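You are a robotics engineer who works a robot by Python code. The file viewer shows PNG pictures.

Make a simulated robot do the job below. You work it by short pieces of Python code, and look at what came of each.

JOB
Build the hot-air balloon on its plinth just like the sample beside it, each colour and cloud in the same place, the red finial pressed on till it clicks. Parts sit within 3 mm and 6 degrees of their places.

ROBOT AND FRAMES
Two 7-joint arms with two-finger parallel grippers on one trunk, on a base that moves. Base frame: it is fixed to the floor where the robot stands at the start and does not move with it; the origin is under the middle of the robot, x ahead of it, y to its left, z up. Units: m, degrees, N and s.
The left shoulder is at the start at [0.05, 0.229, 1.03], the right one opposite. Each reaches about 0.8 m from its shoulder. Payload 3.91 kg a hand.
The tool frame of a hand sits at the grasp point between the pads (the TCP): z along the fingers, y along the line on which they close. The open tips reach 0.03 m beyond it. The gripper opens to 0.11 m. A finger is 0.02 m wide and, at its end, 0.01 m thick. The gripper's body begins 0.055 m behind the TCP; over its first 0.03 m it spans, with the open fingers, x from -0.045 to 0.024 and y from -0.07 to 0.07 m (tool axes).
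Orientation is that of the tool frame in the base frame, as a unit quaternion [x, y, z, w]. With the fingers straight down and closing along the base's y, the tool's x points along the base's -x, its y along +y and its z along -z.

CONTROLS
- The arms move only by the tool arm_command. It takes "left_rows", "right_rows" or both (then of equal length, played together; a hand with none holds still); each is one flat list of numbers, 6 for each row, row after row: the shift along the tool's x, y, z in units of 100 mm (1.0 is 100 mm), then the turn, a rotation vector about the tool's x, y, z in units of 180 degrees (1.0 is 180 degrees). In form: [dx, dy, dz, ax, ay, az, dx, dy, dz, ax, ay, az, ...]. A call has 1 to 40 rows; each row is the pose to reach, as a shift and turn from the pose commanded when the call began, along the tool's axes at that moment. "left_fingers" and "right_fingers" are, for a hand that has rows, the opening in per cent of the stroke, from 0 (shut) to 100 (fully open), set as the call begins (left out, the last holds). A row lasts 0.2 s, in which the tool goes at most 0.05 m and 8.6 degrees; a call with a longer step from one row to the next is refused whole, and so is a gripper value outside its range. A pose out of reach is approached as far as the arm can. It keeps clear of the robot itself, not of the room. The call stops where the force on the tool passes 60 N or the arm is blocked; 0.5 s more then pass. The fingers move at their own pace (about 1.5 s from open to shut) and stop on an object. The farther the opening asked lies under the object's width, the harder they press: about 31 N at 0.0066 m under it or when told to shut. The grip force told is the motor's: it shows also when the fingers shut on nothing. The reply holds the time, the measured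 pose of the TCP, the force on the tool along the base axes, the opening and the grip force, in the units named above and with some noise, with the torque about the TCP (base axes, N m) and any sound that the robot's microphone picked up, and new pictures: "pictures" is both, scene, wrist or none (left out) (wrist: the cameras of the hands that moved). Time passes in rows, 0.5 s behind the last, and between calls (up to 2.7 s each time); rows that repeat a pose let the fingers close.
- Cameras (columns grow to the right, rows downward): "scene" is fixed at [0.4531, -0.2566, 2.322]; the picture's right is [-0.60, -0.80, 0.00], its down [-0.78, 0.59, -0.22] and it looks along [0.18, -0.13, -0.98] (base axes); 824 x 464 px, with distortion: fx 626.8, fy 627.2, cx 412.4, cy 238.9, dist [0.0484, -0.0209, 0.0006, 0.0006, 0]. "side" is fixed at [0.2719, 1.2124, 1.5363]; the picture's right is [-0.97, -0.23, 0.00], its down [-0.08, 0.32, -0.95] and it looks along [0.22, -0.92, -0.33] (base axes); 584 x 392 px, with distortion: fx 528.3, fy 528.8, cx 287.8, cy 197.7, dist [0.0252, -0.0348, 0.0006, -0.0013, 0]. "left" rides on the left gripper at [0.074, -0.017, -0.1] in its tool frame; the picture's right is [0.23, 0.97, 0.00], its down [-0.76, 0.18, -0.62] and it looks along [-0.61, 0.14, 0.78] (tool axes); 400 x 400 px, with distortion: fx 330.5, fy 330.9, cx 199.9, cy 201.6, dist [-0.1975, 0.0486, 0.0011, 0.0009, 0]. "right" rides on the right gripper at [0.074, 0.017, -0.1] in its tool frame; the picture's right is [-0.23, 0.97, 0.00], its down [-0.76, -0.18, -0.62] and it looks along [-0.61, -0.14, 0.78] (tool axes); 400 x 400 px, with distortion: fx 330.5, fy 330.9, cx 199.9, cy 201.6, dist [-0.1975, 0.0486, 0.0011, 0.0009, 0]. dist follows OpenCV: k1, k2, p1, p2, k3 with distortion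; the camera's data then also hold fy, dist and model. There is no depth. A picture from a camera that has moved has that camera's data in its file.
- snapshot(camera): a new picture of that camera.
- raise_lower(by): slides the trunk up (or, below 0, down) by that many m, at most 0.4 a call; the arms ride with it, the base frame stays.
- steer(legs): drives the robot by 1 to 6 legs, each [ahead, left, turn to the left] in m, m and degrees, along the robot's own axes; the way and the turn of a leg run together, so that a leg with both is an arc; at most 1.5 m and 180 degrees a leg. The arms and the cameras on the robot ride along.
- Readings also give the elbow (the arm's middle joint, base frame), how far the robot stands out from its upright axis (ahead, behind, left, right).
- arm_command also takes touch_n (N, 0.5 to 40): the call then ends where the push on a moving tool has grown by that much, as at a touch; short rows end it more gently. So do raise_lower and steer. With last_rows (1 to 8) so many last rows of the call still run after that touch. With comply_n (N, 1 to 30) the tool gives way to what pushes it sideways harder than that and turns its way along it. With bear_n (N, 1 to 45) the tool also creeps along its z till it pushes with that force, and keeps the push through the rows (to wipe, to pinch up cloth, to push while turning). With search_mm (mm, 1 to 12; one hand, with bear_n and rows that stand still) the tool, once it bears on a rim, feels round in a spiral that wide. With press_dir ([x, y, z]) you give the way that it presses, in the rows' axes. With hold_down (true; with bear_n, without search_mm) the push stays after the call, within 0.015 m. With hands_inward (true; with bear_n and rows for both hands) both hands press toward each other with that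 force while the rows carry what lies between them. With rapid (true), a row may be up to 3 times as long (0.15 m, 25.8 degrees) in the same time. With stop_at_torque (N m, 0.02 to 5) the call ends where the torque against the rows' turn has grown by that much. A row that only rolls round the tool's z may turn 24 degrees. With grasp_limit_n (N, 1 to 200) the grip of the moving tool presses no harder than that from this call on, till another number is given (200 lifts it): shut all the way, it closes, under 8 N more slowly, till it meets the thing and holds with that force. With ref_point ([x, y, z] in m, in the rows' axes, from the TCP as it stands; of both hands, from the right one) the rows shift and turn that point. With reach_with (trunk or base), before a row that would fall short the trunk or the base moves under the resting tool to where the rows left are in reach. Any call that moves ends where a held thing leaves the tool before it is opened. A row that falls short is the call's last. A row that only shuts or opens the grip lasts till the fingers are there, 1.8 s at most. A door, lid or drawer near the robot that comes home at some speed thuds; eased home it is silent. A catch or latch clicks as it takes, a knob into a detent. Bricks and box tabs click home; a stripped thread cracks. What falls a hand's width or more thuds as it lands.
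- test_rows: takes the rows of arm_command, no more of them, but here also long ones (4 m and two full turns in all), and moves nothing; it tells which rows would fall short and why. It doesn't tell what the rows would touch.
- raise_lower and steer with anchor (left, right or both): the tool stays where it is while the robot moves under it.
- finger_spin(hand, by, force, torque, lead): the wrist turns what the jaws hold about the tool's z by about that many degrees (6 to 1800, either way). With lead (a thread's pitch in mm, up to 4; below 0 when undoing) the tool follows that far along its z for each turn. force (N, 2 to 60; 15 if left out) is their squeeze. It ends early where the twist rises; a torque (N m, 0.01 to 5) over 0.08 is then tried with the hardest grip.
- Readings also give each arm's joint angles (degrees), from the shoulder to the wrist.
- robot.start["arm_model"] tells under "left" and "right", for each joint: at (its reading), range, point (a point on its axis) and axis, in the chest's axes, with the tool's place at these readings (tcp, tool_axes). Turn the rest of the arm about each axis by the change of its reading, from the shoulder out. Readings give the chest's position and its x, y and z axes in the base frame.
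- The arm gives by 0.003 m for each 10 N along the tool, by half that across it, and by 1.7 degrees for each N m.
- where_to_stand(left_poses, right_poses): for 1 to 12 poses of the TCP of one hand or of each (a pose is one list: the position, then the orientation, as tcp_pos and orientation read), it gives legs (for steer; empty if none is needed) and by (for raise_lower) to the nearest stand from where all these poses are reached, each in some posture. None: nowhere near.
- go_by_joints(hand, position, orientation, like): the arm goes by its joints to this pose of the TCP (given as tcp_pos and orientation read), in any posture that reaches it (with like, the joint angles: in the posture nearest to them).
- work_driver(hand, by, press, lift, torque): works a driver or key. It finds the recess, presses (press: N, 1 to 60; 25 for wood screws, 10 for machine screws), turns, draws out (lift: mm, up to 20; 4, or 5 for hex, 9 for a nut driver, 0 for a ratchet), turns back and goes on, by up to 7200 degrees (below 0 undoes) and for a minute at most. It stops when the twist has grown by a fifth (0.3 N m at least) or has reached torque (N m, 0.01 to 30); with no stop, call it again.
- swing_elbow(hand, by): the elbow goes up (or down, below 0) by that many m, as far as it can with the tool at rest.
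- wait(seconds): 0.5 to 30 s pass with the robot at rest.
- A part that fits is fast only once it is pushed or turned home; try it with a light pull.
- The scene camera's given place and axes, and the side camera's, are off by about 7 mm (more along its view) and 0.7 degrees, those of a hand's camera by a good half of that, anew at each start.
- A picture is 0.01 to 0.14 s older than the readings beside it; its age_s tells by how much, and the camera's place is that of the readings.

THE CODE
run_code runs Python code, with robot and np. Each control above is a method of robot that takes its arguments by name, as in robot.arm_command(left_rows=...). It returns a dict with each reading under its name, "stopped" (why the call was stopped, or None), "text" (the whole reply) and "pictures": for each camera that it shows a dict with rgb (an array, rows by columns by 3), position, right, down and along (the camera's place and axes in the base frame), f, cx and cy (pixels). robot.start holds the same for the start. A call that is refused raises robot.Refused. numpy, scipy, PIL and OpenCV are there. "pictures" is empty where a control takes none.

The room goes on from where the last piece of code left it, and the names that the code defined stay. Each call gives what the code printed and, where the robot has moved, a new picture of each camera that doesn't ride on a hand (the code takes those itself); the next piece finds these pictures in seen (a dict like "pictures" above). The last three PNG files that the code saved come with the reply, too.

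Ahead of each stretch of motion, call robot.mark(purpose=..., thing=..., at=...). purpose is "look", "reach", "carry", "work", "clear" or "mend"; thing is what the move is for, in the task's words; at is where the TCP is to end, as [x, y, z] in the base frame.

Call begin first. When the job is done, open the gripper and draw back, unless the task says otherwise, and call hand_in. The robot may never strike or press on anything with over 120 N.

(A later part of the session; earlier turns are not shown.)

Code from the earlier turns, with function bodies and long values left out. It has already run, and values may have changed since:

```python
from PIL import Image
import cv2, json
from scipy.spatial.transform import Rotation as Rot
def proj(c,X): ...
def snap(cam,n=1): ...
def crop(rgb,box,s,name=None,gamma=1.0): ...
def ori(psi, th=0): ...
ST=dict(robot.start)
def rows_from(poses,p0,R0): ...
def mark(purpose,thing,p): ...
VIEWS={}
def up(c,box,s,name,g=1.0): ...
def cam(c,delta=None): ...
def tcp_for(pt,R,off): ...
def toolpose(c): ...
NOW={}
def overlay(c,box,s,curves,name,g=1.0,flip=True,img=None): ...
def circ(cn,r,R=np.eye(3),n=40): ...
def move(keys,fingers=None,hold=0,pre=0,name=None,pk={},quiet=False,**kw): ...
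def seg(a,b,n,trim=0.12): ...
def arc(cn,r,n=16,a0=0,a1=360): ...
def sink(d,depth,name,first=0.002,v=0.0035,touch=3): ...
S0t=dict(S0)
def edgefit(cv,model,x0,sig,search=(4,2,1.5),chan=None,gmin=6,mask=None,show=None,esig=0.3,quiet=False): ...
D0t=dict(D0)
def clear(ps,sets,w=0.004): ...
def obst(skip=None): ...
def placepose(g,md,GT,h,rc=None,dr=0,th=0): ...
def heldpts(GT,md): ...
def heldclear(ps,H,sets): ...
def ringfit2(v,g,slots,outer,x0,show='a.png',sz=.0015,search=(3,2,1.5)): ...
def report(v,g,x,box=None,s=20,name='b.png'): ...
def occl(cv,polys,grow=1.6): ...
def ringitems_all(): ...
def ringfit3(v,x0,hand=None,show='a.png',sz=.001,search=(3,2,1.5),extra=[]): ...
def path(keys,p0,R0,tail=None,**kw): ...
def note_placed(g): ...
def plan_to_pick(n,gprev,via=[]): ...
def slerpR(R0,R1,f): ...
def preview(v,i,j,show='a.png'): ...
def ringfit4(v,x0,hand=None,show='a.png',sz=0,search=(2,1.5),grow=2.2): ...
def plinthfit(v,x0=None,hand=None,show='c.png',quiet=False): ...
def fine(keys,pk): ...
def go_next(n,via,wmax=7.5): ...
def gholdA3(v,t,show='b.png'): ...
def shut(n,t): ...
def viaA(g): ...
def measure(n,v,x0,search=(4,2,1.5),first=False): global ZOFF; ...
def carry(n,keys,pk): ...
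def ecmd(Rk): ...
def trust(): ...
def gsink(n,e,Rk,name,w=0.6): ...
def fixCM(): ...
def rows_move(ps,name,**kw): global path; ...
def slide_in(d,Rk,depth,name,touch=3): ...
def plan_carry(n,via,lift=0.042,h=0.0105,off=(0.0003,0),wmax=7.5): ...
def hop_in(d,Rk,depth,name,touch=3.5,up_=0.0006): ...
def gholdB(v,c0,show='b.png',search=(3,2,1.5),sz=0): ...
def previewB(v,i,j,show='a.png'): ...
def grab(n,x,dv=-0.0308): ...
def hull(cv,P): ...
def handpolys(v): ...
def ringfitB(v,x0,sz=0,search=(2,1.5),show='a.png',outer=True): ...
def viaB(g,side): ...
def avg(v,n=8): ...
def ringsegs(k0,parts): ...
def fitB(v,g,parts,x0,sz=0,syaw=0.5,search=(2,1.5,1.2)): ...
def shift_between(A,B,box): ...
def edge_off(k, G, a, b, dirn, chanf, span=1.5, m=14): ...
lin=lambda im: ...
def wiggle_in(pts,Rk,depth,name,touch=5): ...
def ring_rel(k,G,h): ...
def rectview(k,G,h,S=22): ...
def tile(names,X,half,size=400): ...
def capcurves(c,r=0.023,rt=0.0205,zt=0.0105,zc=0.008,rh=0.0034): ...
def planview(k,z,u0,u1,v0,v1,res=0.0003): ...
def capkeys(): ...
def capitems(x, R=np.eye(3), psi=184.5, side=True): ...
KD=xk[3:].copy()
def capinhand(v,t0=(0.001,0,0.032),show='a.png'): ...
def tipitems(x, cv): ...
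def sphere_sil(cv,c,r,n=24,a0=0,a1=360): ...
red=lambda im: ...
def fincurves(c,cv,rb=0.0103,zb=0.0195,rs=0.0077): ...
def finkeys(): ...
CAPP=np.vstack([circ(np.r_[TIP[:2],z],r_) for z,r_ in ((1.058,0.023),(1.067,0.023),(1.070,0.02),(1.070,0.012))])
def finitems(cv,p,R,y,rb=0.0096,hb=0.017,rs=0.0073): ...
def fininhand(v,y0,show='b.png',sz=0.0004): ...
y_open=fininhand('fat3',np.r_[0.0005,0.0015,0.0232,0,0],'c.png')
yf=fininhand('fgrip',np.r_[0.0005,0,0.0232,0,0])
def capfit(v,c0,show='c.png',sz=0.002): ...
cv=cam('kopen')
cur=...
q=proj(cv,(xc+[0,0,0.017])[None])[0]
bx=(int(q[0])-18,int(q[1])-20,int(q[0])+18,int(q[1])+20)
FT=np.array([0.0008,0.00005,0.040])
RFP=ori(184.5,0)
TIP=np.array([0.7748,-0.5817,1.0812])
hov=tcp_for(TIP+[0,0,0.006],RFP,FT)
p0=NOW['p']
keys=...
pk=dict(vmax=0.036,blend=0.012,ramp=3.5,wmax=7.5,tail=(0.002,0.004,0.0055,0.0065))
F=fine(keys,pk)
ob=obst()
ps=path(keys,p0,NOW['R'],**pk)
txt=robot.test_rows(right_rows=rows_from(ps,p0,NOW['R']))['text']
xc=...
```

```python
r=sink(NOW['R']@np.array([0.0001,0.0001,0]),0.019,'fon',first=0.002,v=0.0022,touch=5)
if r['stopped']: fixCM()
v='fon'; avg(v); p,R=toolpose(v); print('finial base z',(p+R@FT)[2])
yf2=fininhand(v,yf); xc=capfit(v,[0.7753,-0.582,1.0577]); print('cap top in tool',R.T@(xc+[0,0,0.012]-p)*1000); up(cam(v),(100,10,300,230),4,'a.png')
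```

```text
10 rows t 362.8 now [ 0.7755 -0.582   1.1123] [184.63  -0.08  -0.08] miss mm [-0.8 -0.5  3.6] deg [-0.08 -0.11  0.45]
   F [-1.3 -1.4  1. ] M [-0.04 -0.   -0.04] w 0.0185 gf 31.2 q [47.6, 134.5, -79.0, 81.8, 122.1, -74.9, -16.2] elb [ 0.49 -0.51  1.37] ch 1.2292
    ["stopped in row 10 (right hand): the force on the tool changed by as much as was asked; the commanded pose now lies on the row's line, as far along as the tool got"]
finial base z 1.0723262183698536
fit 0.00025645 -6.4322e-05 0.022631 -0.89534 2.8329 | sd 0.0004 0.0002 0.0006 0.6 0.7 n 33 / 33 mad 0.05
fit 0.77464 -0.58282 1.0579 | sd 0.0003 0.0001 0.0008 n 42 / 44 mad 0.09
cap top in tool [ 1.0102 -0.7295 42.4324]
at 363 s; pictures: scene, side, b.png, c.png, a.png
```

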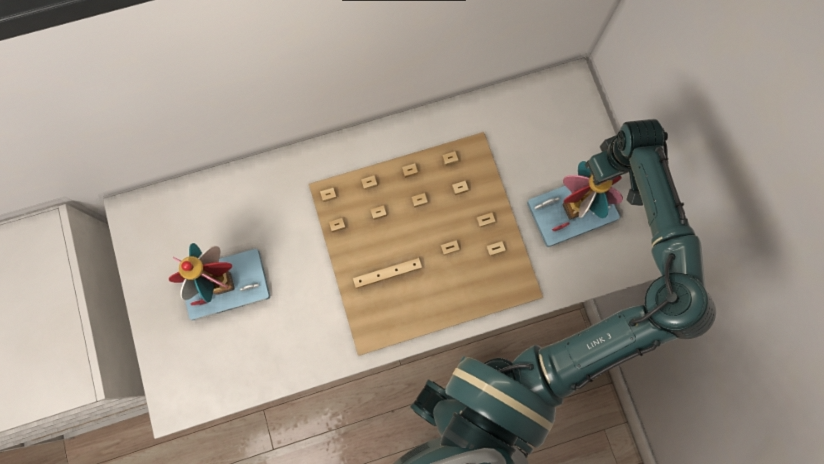

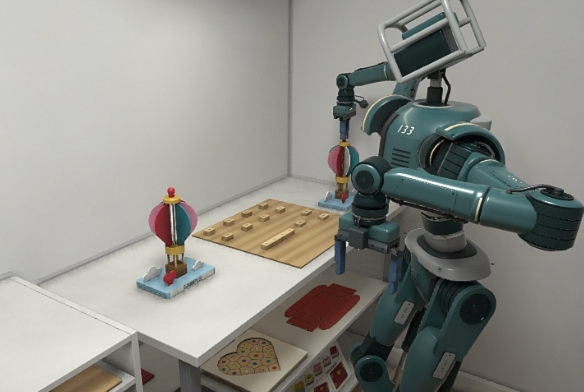

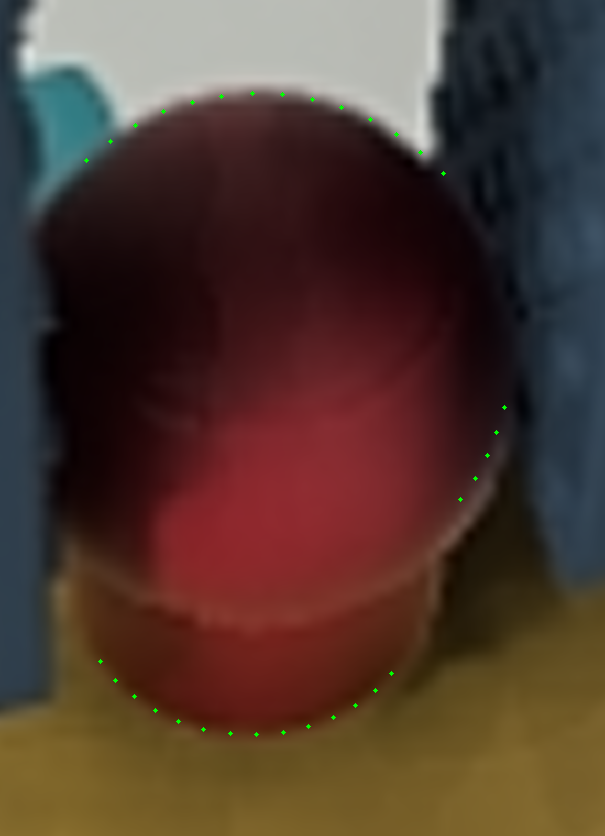

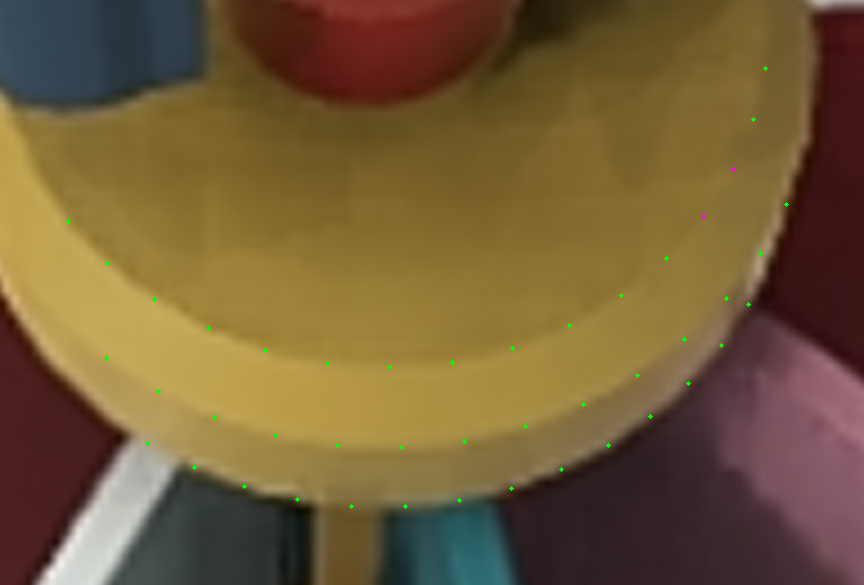

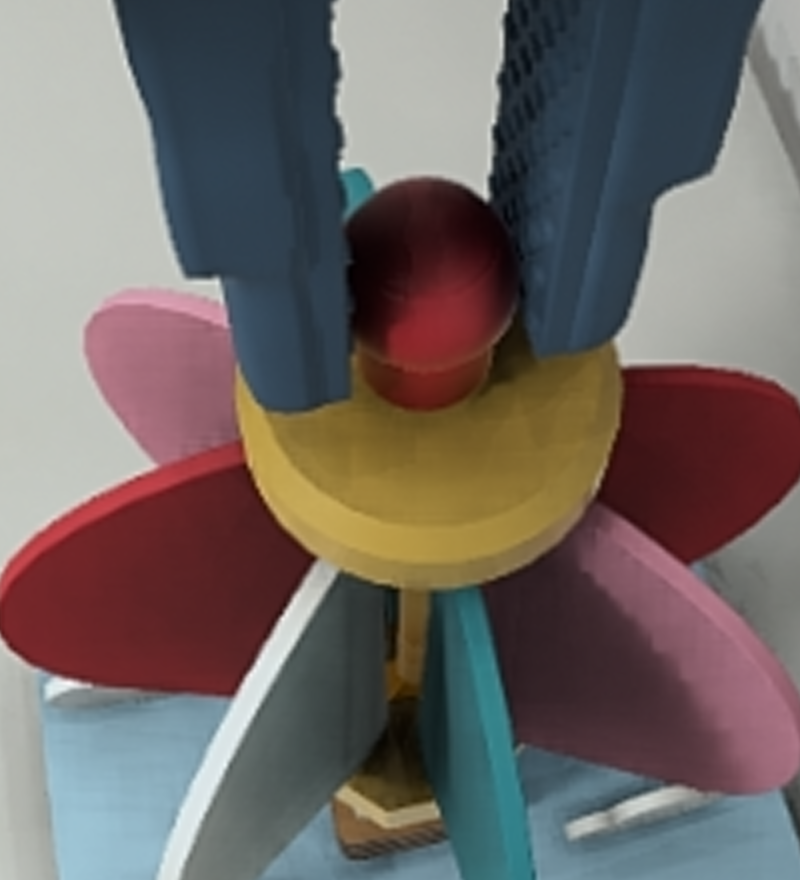

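```python
p,R=NOW['p'],NOW['R']
mark('work','red finial',p-[0,0,0.0025])
r=rows_move([(p-[0,0,z],R) for z in np.linspace(0.0012,0.0108,9)],'fpress',touch_n=24)
if r['stopped']: fixCM()
print(r['text'][-600:])
v='fpress'; avg(v); p,R=toolpose(v); print('finial base z',(p+R@FT)[2])
yf2=fininhand(v,yf); xc=capfit(v,[0.7748,-0.5825,1.0577]); print('cap top in tool',R.T@(xc+[0,0,0.012]-p)*1000); up(cam(v),(100,10,300,230),4,'a.png')
```

```text
9 rows t 364.7 now [ 0.7743 -0.5824  1.1122] [184.6   -0.36  -0.35] miss mm [-1.2 -0.4 10.6] deg [-0.25 -0.3  -0.02]
   F [ 1.3 -2.5 17.6] M [-0.01  0.06  0.03] w 0.0185 gf 31.5 q [47.9, 134.3, -79.4, 81.8, 121.8, -74.3, -16.1] elb [ 0.49 -0.51  1.37] ch 1.231
    ['heard: snap']
ation: [0.131, 0.991, -0.004, 0.003]
right_ft_force: [0.4, -2.8, 17.6]
right_moment: [0.01, 0.06, 0.03]
right_grip_width: 0.0185
right_finger_force: 31.5
right_joint angles: [47.9, 134.3, -79.4, 81.8, 121.8, -74.3, -16.1]
right_elbow: [0.2931, -0.6422, 1.3715]
right joints allow a turn about the tool's z of: [210.0, -160.0]
trunk travel left (down, up): [-0.45, 0.053]
robot x, y, heading: [0.2018, -0.1738, 23.2]
stands out: [0.355, 0.295, 0.604, 0.769]
chest position: [0.2014, -0.1768, 1.231]
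chest axes: [[0.9212, 0.3891, 0.0004], [-0.3891, 0.9212, -0.0018], [-0.0011, 0.0015, 1.0]]
heard: snap
finial base z 1.07217119306898
fit 0.00017741 -0.00012566 0.022721 -1.014 3.2597 | sd 0.0003 0.0002 0.0005 0.5 0.6 n 33 / 33 mad 0.06
fit 0.77386 -0.58299 1.0587 | sd 0.0003 0.0001 0.0009 n 42 / 44 mad 0.12
cap top in tool [ 0.7914 -0.3029 41.4374]
at 365 s; pictures: scene, side, b.png, c.png, a.png
```

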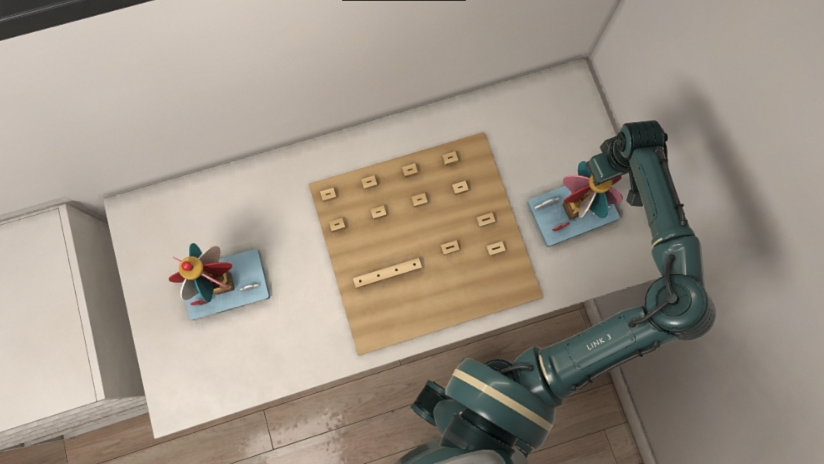

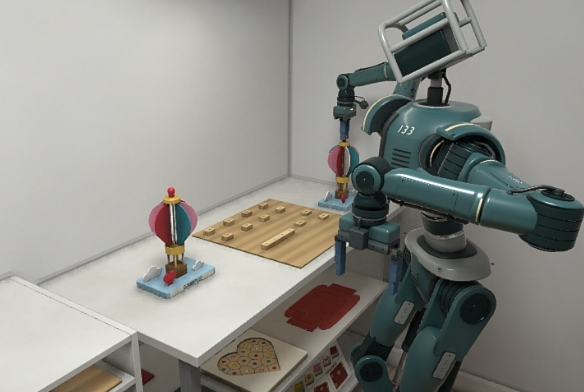

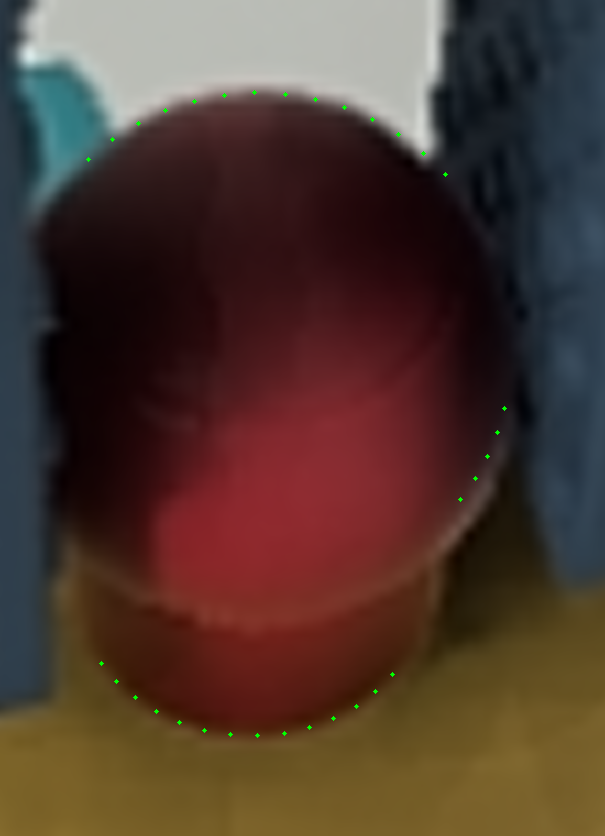

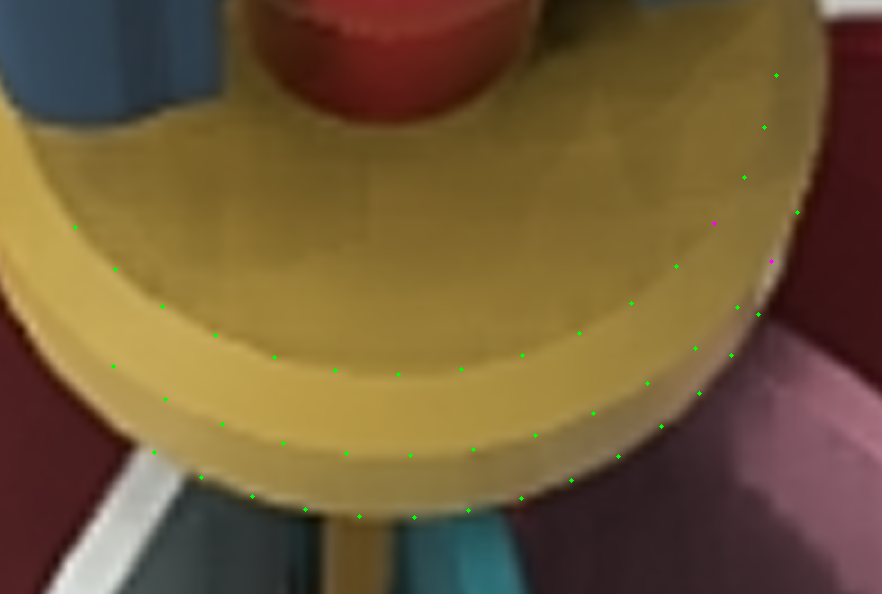

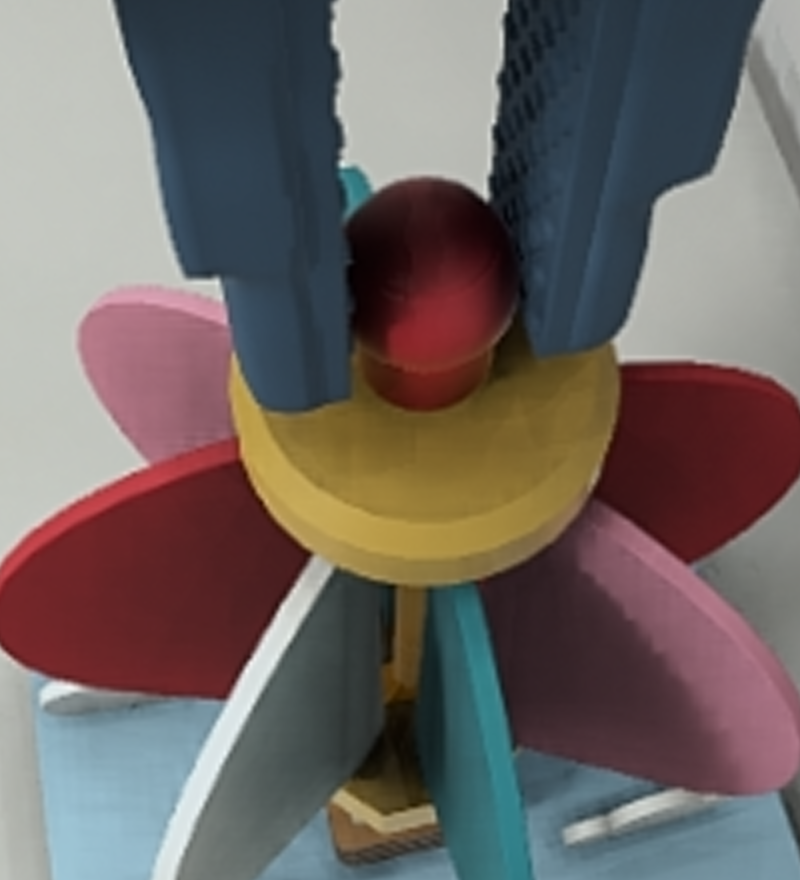

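```python
p,R=NOW['p'],NOW['R']
mark('work','red finial',p)
r=rows_move([(p+[0,0,z],R) for z in (0.003,0.0065,0.0095,0.011,0.0118,0.0118,0.0118)],'fpull')
v='fpull'; avg(v); p,R=toolpose(v); print('finial base z',(p+R@FT)[2])
yf2=fininhand(v,yf); xc=capfit(v,[0.7748,-0.5825,1.0577]); print('cap top in tool',R.T@(xc+[0,0,0.012]-p)*1000); up(cam(v),(100,10,300,230),4,'a.png')
A=np.asarray(VIEWS['fpress']['rgb'],np.float32); B=np.asarray(VIEWS['fpull']['rgb'],np.float32); C=np.asarray(VIEWS['fon']['rgb'],np.float32)
for nm,b in dict(cap=(160,78,230,110),finial=(182,120,208,145),plinth=(110,12,160,35)).items(): print(nm,'press->pull',np.round(shift_between(A,B,b),2),'press->before',np.round(shift_between(A,C,b),2))
```

```text
7 rows t 366.2 now [ 0.7764 -0.5811  1.1109] [184.72   0.02   0.08] miss mm [  2.    1.3 -13.1] deg [0.4  0.41 0.11]
   F [-1.1 -1.7 -3.7] M [ 0.03  0.   -0.01] w 0.0185 gf 30.6 q [47.9, 134.4, -79.0, 81.7, 122.0, -75.1, -16.1] elb [ 0.49 -0.51  1.37] ch 1.2304
finial base z 1.0708590863282579
fit 0.00019484 -9.7738e-05 0.022721 -0.96291 3.1417 | sd 0.0003 0.0001 0.0005 0.5 0.6 n 33 / 33 mad 0.05
fit 0.77556 -0.58132 1.058 | sd 0.0003 0.0001 0.0009 n 43 / 44 mad 0.09
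cap top in tool [ 0.8029 -0.2162 40.8299]
cap press->pull [-0.04  0.29  0.96] press->before [-1.01 -0.86  0.99]
finial press->pull [0.08 0.08 0.95] press->before [0.1  0.1  0.98]
plinth press->pull [-0.07  0.81  0.96] press->before [0.02 0.82 1.  ]
at 366 s; pictures: scene, side, b.png, c.png, a.png
```

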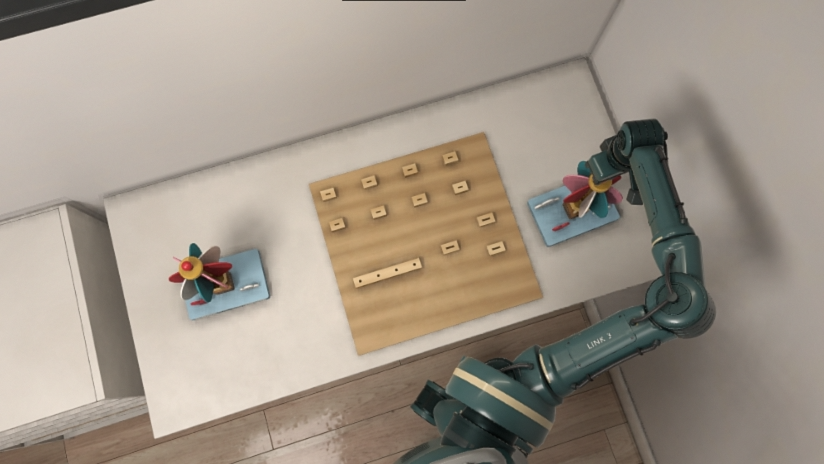

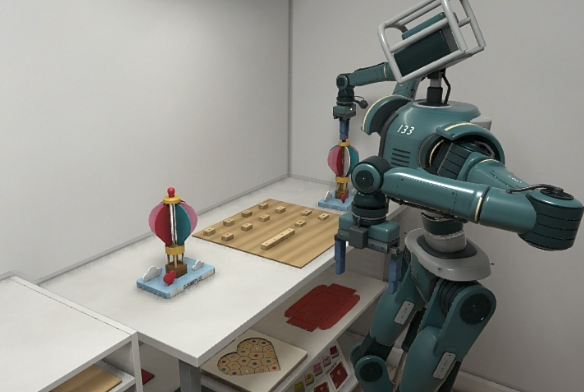

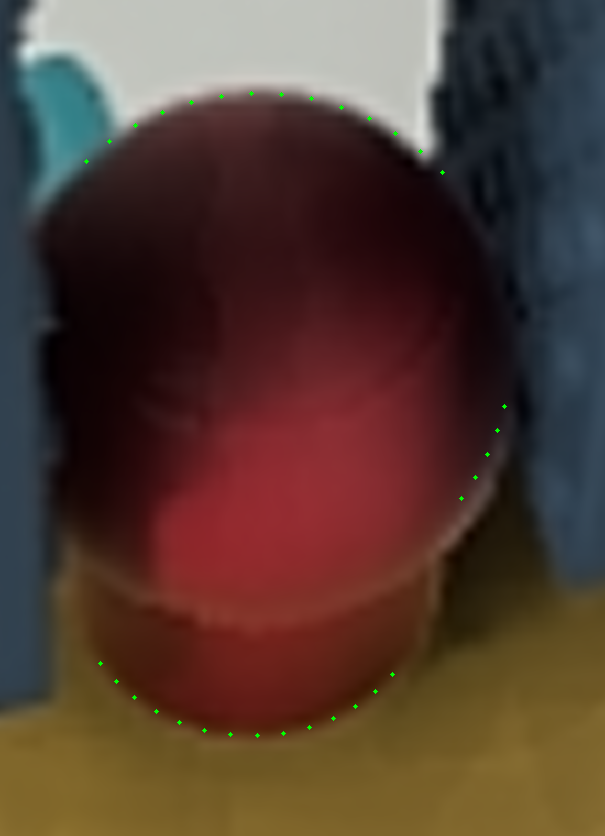

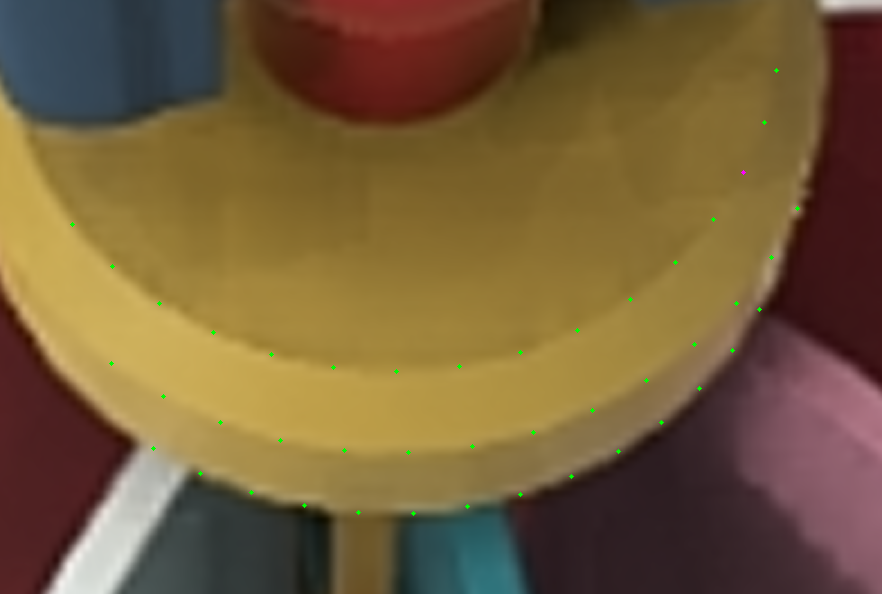

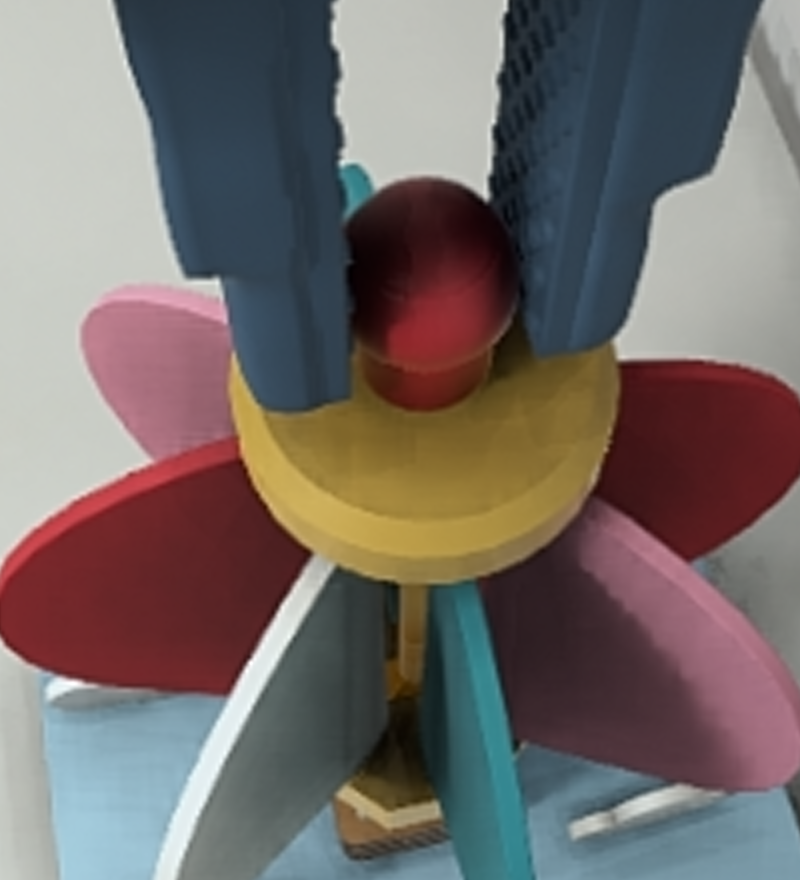

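```python
pe=np.array([0.685,-0.465,1.205]); Re=ori(140,0)
def outkeys(): return [(NOW['p']+[0,0,0.055],NOW['R']),(pe,Re)]
keys=outkeys(); pk=dict(vmax=0.03,blend=0.02,ramp=3,wmax=7.5)
FINP=np.vstack([circ(np.r_[TIP[:2],z],r_) for z,r_ in ((1.071,0.0075),(1.088,0.0096),(1.094,0.007),(1.097,0.002))])
ob=obst(); ob['cap']=CAPP; ob['finial']=FINP; clear(fine(keys,pk),ob,0.06)
ps=path(keys,NOW['p'],NOW['R'],**pk); txt=robot.test_rows(right_rows=rows_from(ps,NOW['p'],NOW['R']))['text']; print(len(ps),txt)
if 'every row' in txt:
    mark('clear','red finial',pe)
    r=move(keys,fingers=70,pre=4,name='done',pk=pk); avg('done')
    up(cam('done'),(0,0,400,300),3,'a.png')
    c_,_=snap('side',8); Image.fromarray(np.hstack([crop(c_['rgb'],(130,180,220,305),7),crop(c_['rgb'],(305,105,385,230),7)]).astype(np.uint8)).save('b.png')
    c2,_=snap('scene',8); Image.fromarray(np.hstack([crop(c2['rgb'],(160,225,280,330),7),crop(c2['rgb'],(520,150,640,255),7)]).astype(np.uint8)).save('c.png')
```

```text
{'mast': (np.float64(29.2), 'fing', 0), 'ring': (np.float64(148.5), 'fing', 0), 'placed': (np.float64(17.6), 'fing', 0), 'cap': (np.float64(14.3), 'fing', 0), 'finial': (np.float64(19.9), 'fing', 6), 'wall v': np.float64(-0.643)}
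11 every row is in reach
15 rows t 371.2 now [ 0.6844 -0.4644  1.2069] [139.95  -0.01   0.17] miss mm [-0.6  0.6  1.9] deg [ 0.12 -0.12 -0.05]
   F [-0.8 -0.1 -0.3] M [0. 0. 0.] w 0.0773 gf 0.1 q [68.4, 147.1, -57.6, 111.8, 114.7, -100.8, 55.1] elb [ 0.4  -0.53  1.33] ch 1.2286
at 371 s; pictures: scene, side, a.png, b.png, c.png
```

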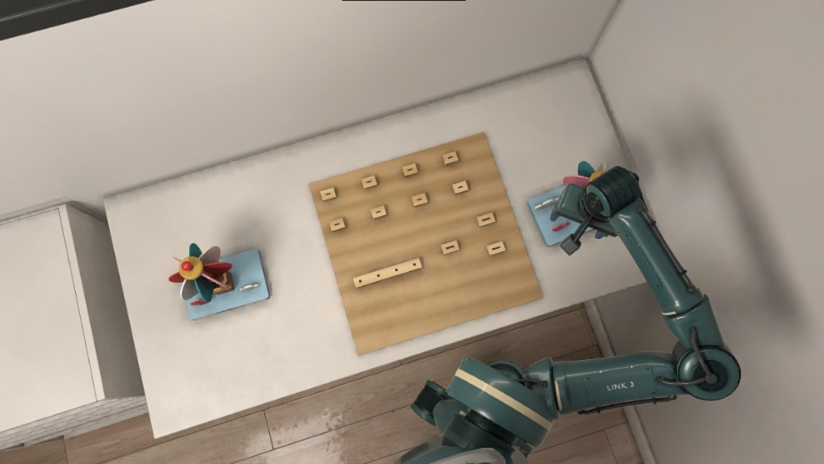

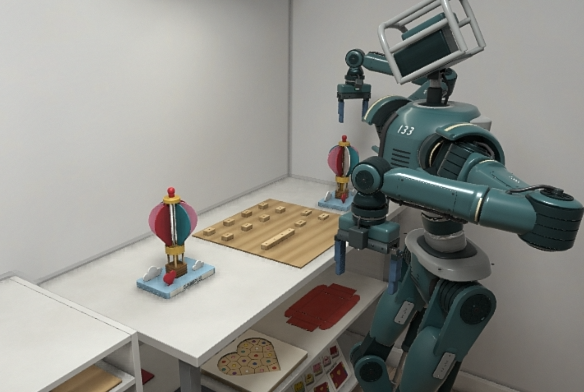

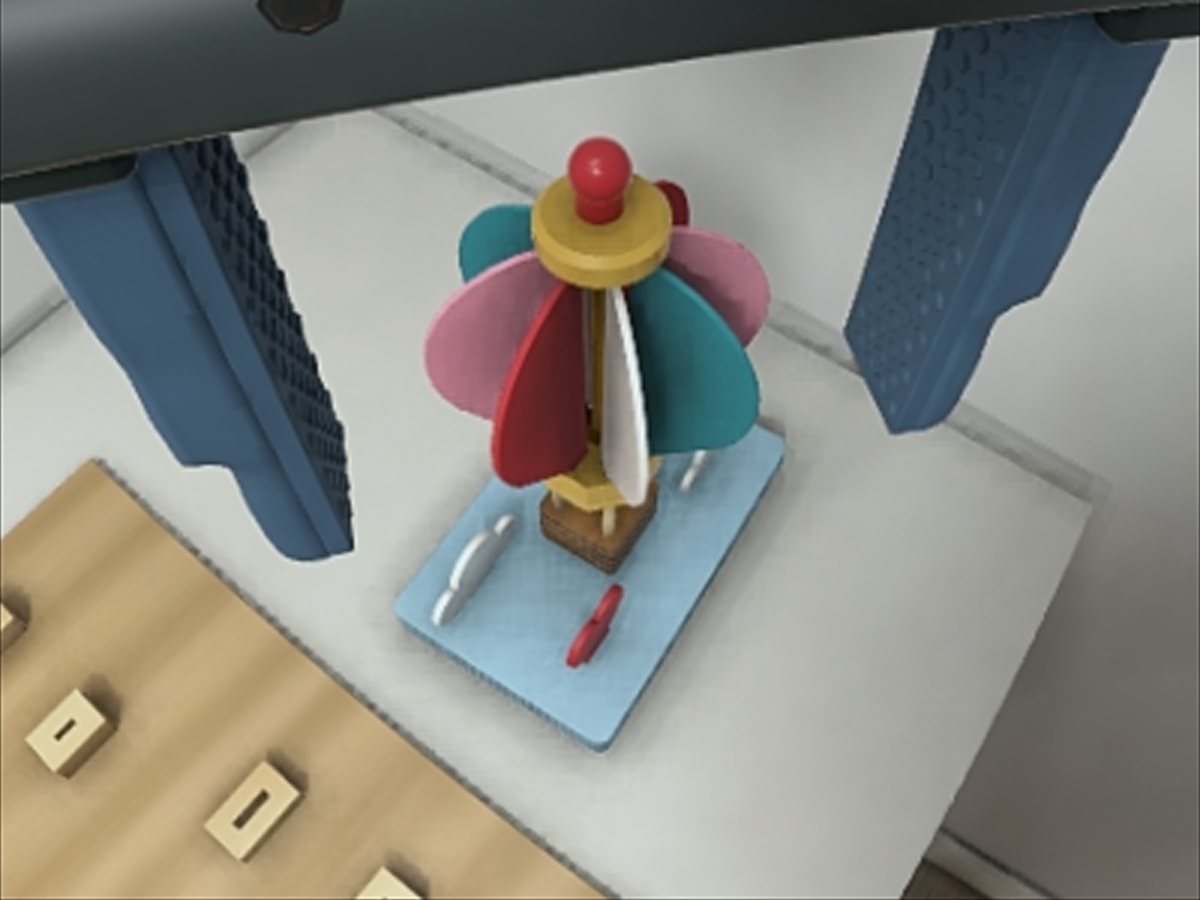

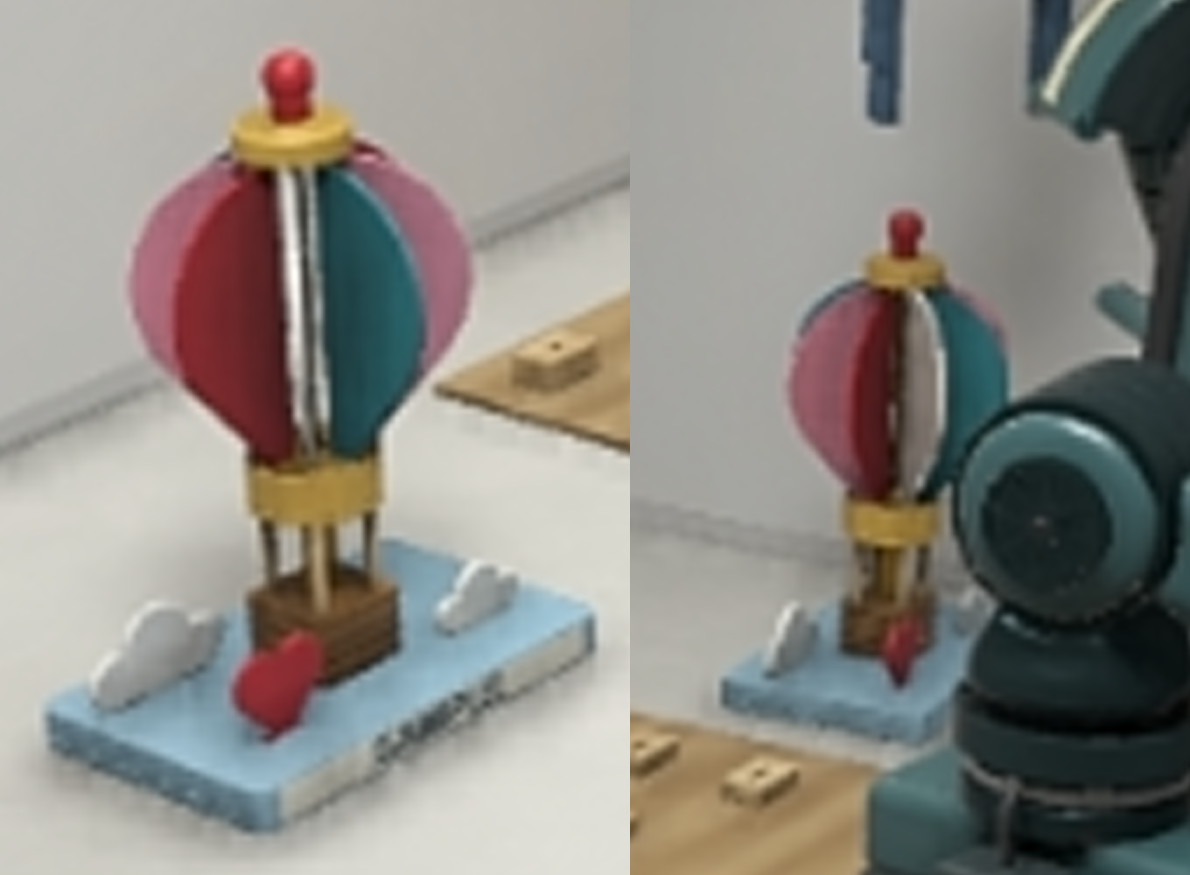

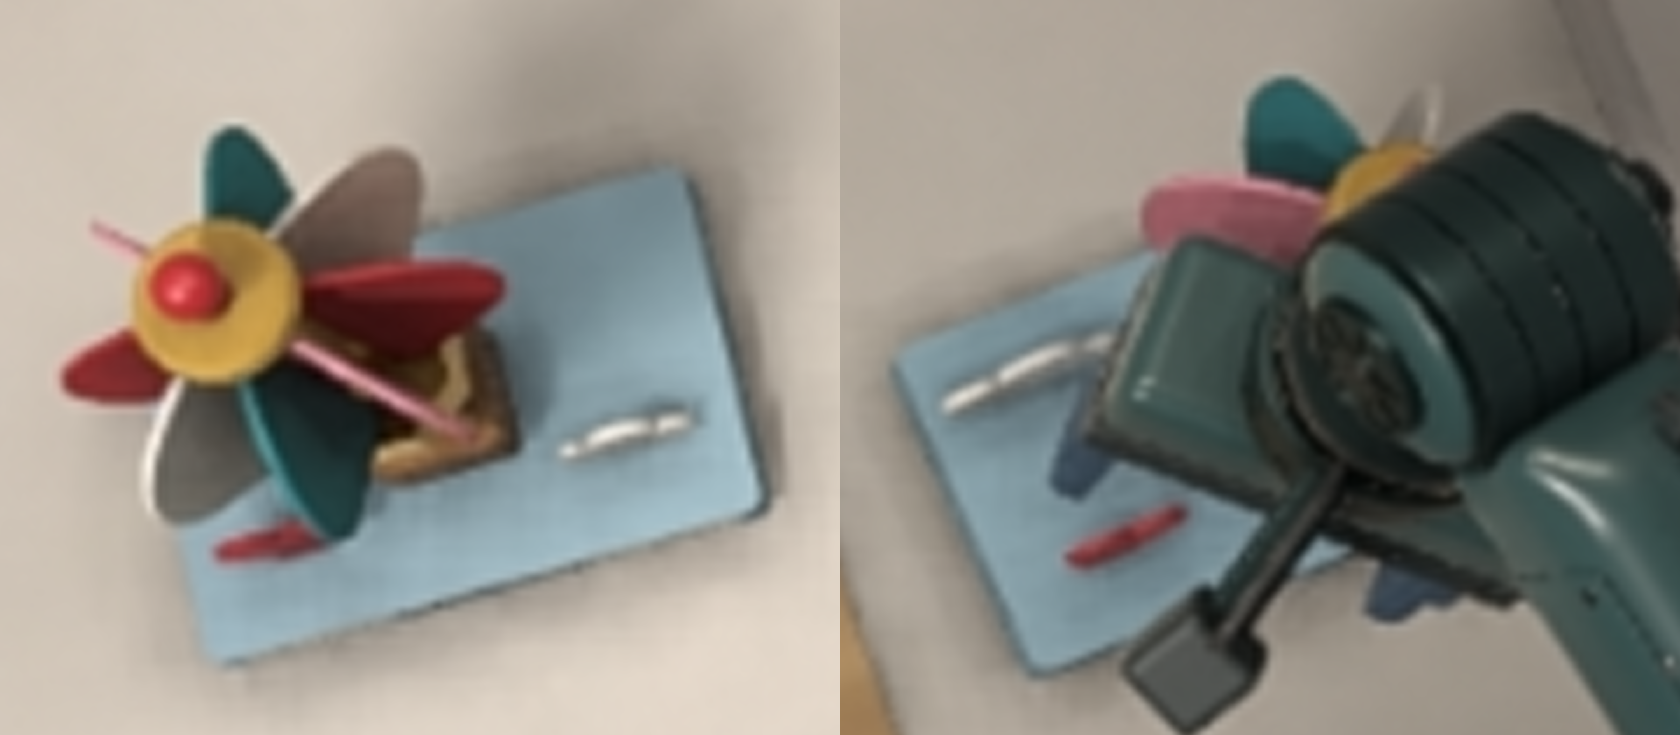

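```python
cs,_=snap('side',10); ct,_=snap('scene',10)
def elev(cv,ax,res=0.00033):
    # the picture laid on the upright plane through the mast that faces the camera
    d=np.r_[ax,0]-cv['position']*[1,1,0]; e1=np.cross(d,[0,0,1.]); e1/=np.linalg.norm(e1)
    zs=np.arange(1.115,0.815,-res); ss=np.arange(-0.085,0.085,res); zz,s_=np.meshgrid(zs,ss,indexing='ij')
    X=np.r_[ax,0]+s_[...,None]*e1+zz[...,None]*[0,0,1.]
    q=proj(cv,X.reshape(-1,3)).reshape(*zz.shape,2).astype(np.float32)
    o=np.clip(cv2.remap(np.asarray(cv['rgb'],np.float32),q[...,0],q[...,1],cv2.INTER_CUBIC),0,255).astype(np.uint8)
    for z in np.arange(0.82,1.111,0.01):
        y=int(round((1.115-z)/res)); cv2.line(o,(0,y),(10,y),(0,0,255),1); cv2.putText(o,'%d'%round(z*1000),(12,y+4),0,0.35,(0,0,255))
    return o
cv=cam('done')
x=edgefit(cv,lambda x:[(*sphere_sil(cv,x[:3],0.0096,20,-20,200),0)],[0.7748,-0.5817,1.0877],[.0007,.0007,0.003],search=(4,2,1.2),gmin=4,chan=red)
print('ball centre',x)
Image.fromarray(np.hstack([elev(cs,[0.8585,0.269]),elev(cs,[0.7745,-0.5816]),elev(cv,[0.7745,-0.5816])])).save('a.png')
a=np.asarray(S0t['rgb'],np.float32); b=np.asarray(ct['rgb'],np.float32)
for nm,bx in dict(sample=(165,240,275,322),rack=(350,262,425,292),holders=(318,185,345,235),boardcorner=(470,125,495,150),plinth=(524,190,545,250)).items():
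    try: print(nm,np.round(shift_between(a,b,bx),2))
    except Exception as ex: print(nm,ex)
print(ST['left_grip_width'],ST['right_grip_width'])
```

```text
fit 0.77459 -0.58172 1.0876 | sd 0.0004 0.0005 0.0006 n 20 / 20 mad 0.05
ball centre [ 0.7746 -0.5817  1.0876]
sample [0.01 0.   1.  ]
rack [0.05 0.08 0.93]
holders [0.08 0.1  0.87]
boardcorner [0.14 0.76 0.93]
plinth [0.09 0.14 1.03]
0.11 0.0773
at 371 s; pictures: a.png
```

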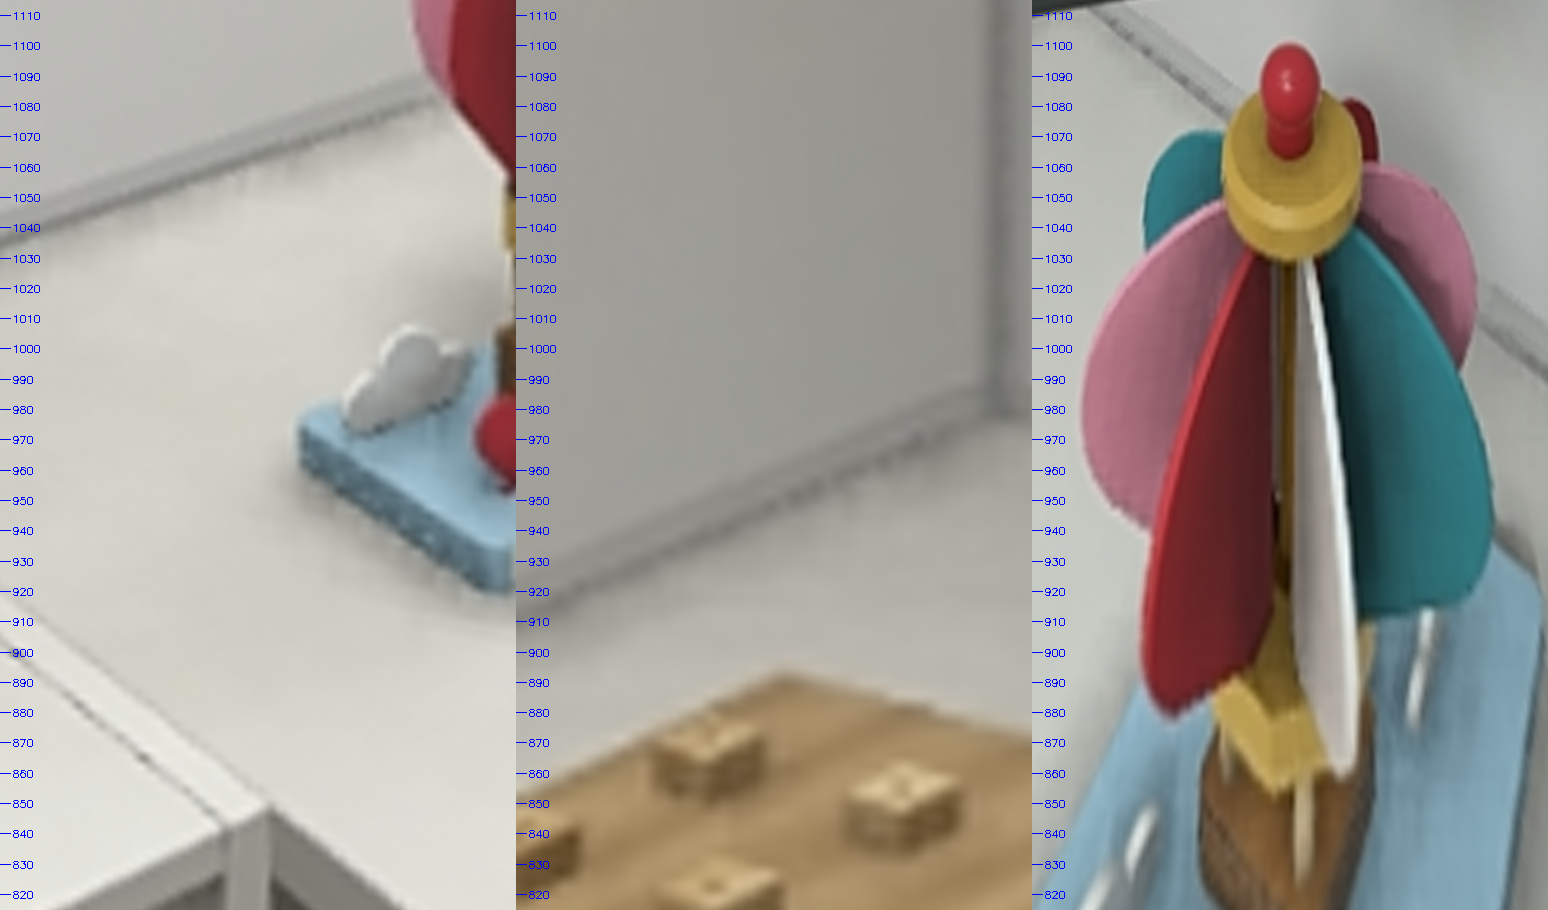

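```python
cs2=dict(D0t); cs2['rgb']=cs['rgb']
Image.fromarray(np.hstack([elev(cs2,[0.8585,0.269]),elev(cs2,[0.7745+0.012,-0.5816-0.004])])).save('a.png')
```

```text
at 371 s; pictures: a.png
```

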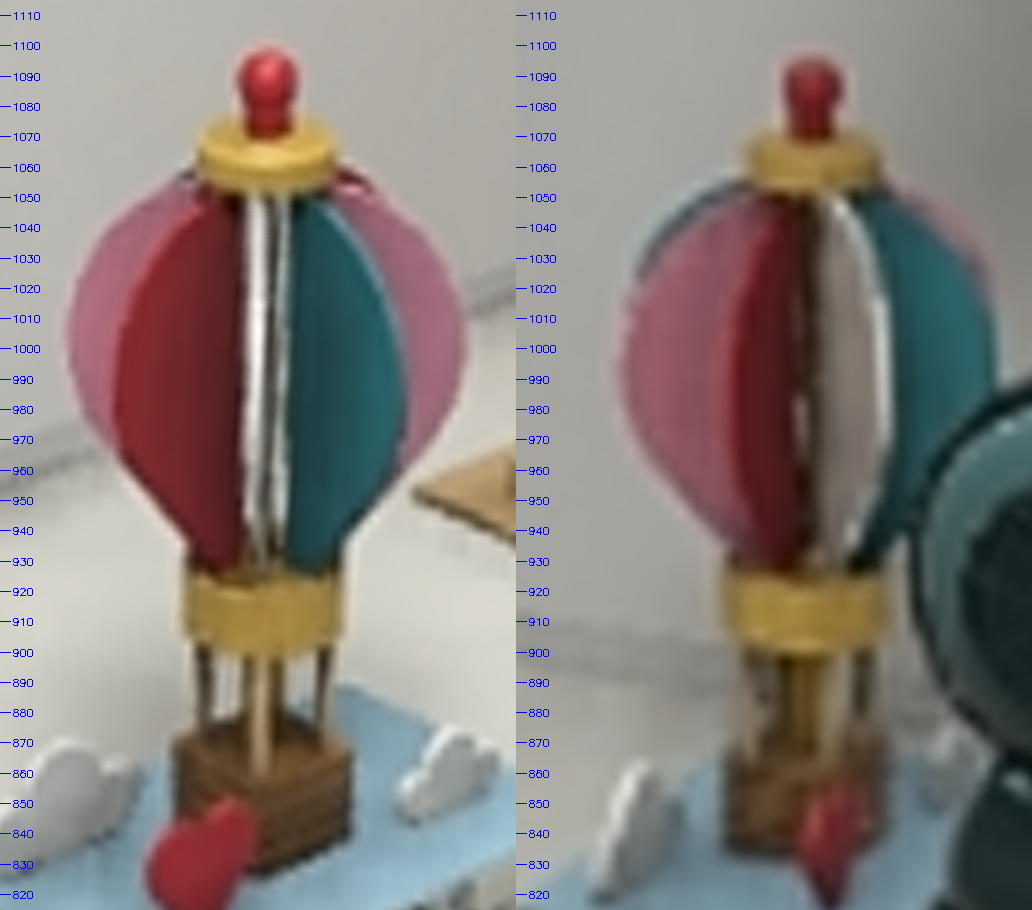

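Request:
hand_in()

```text
Handed in.
```

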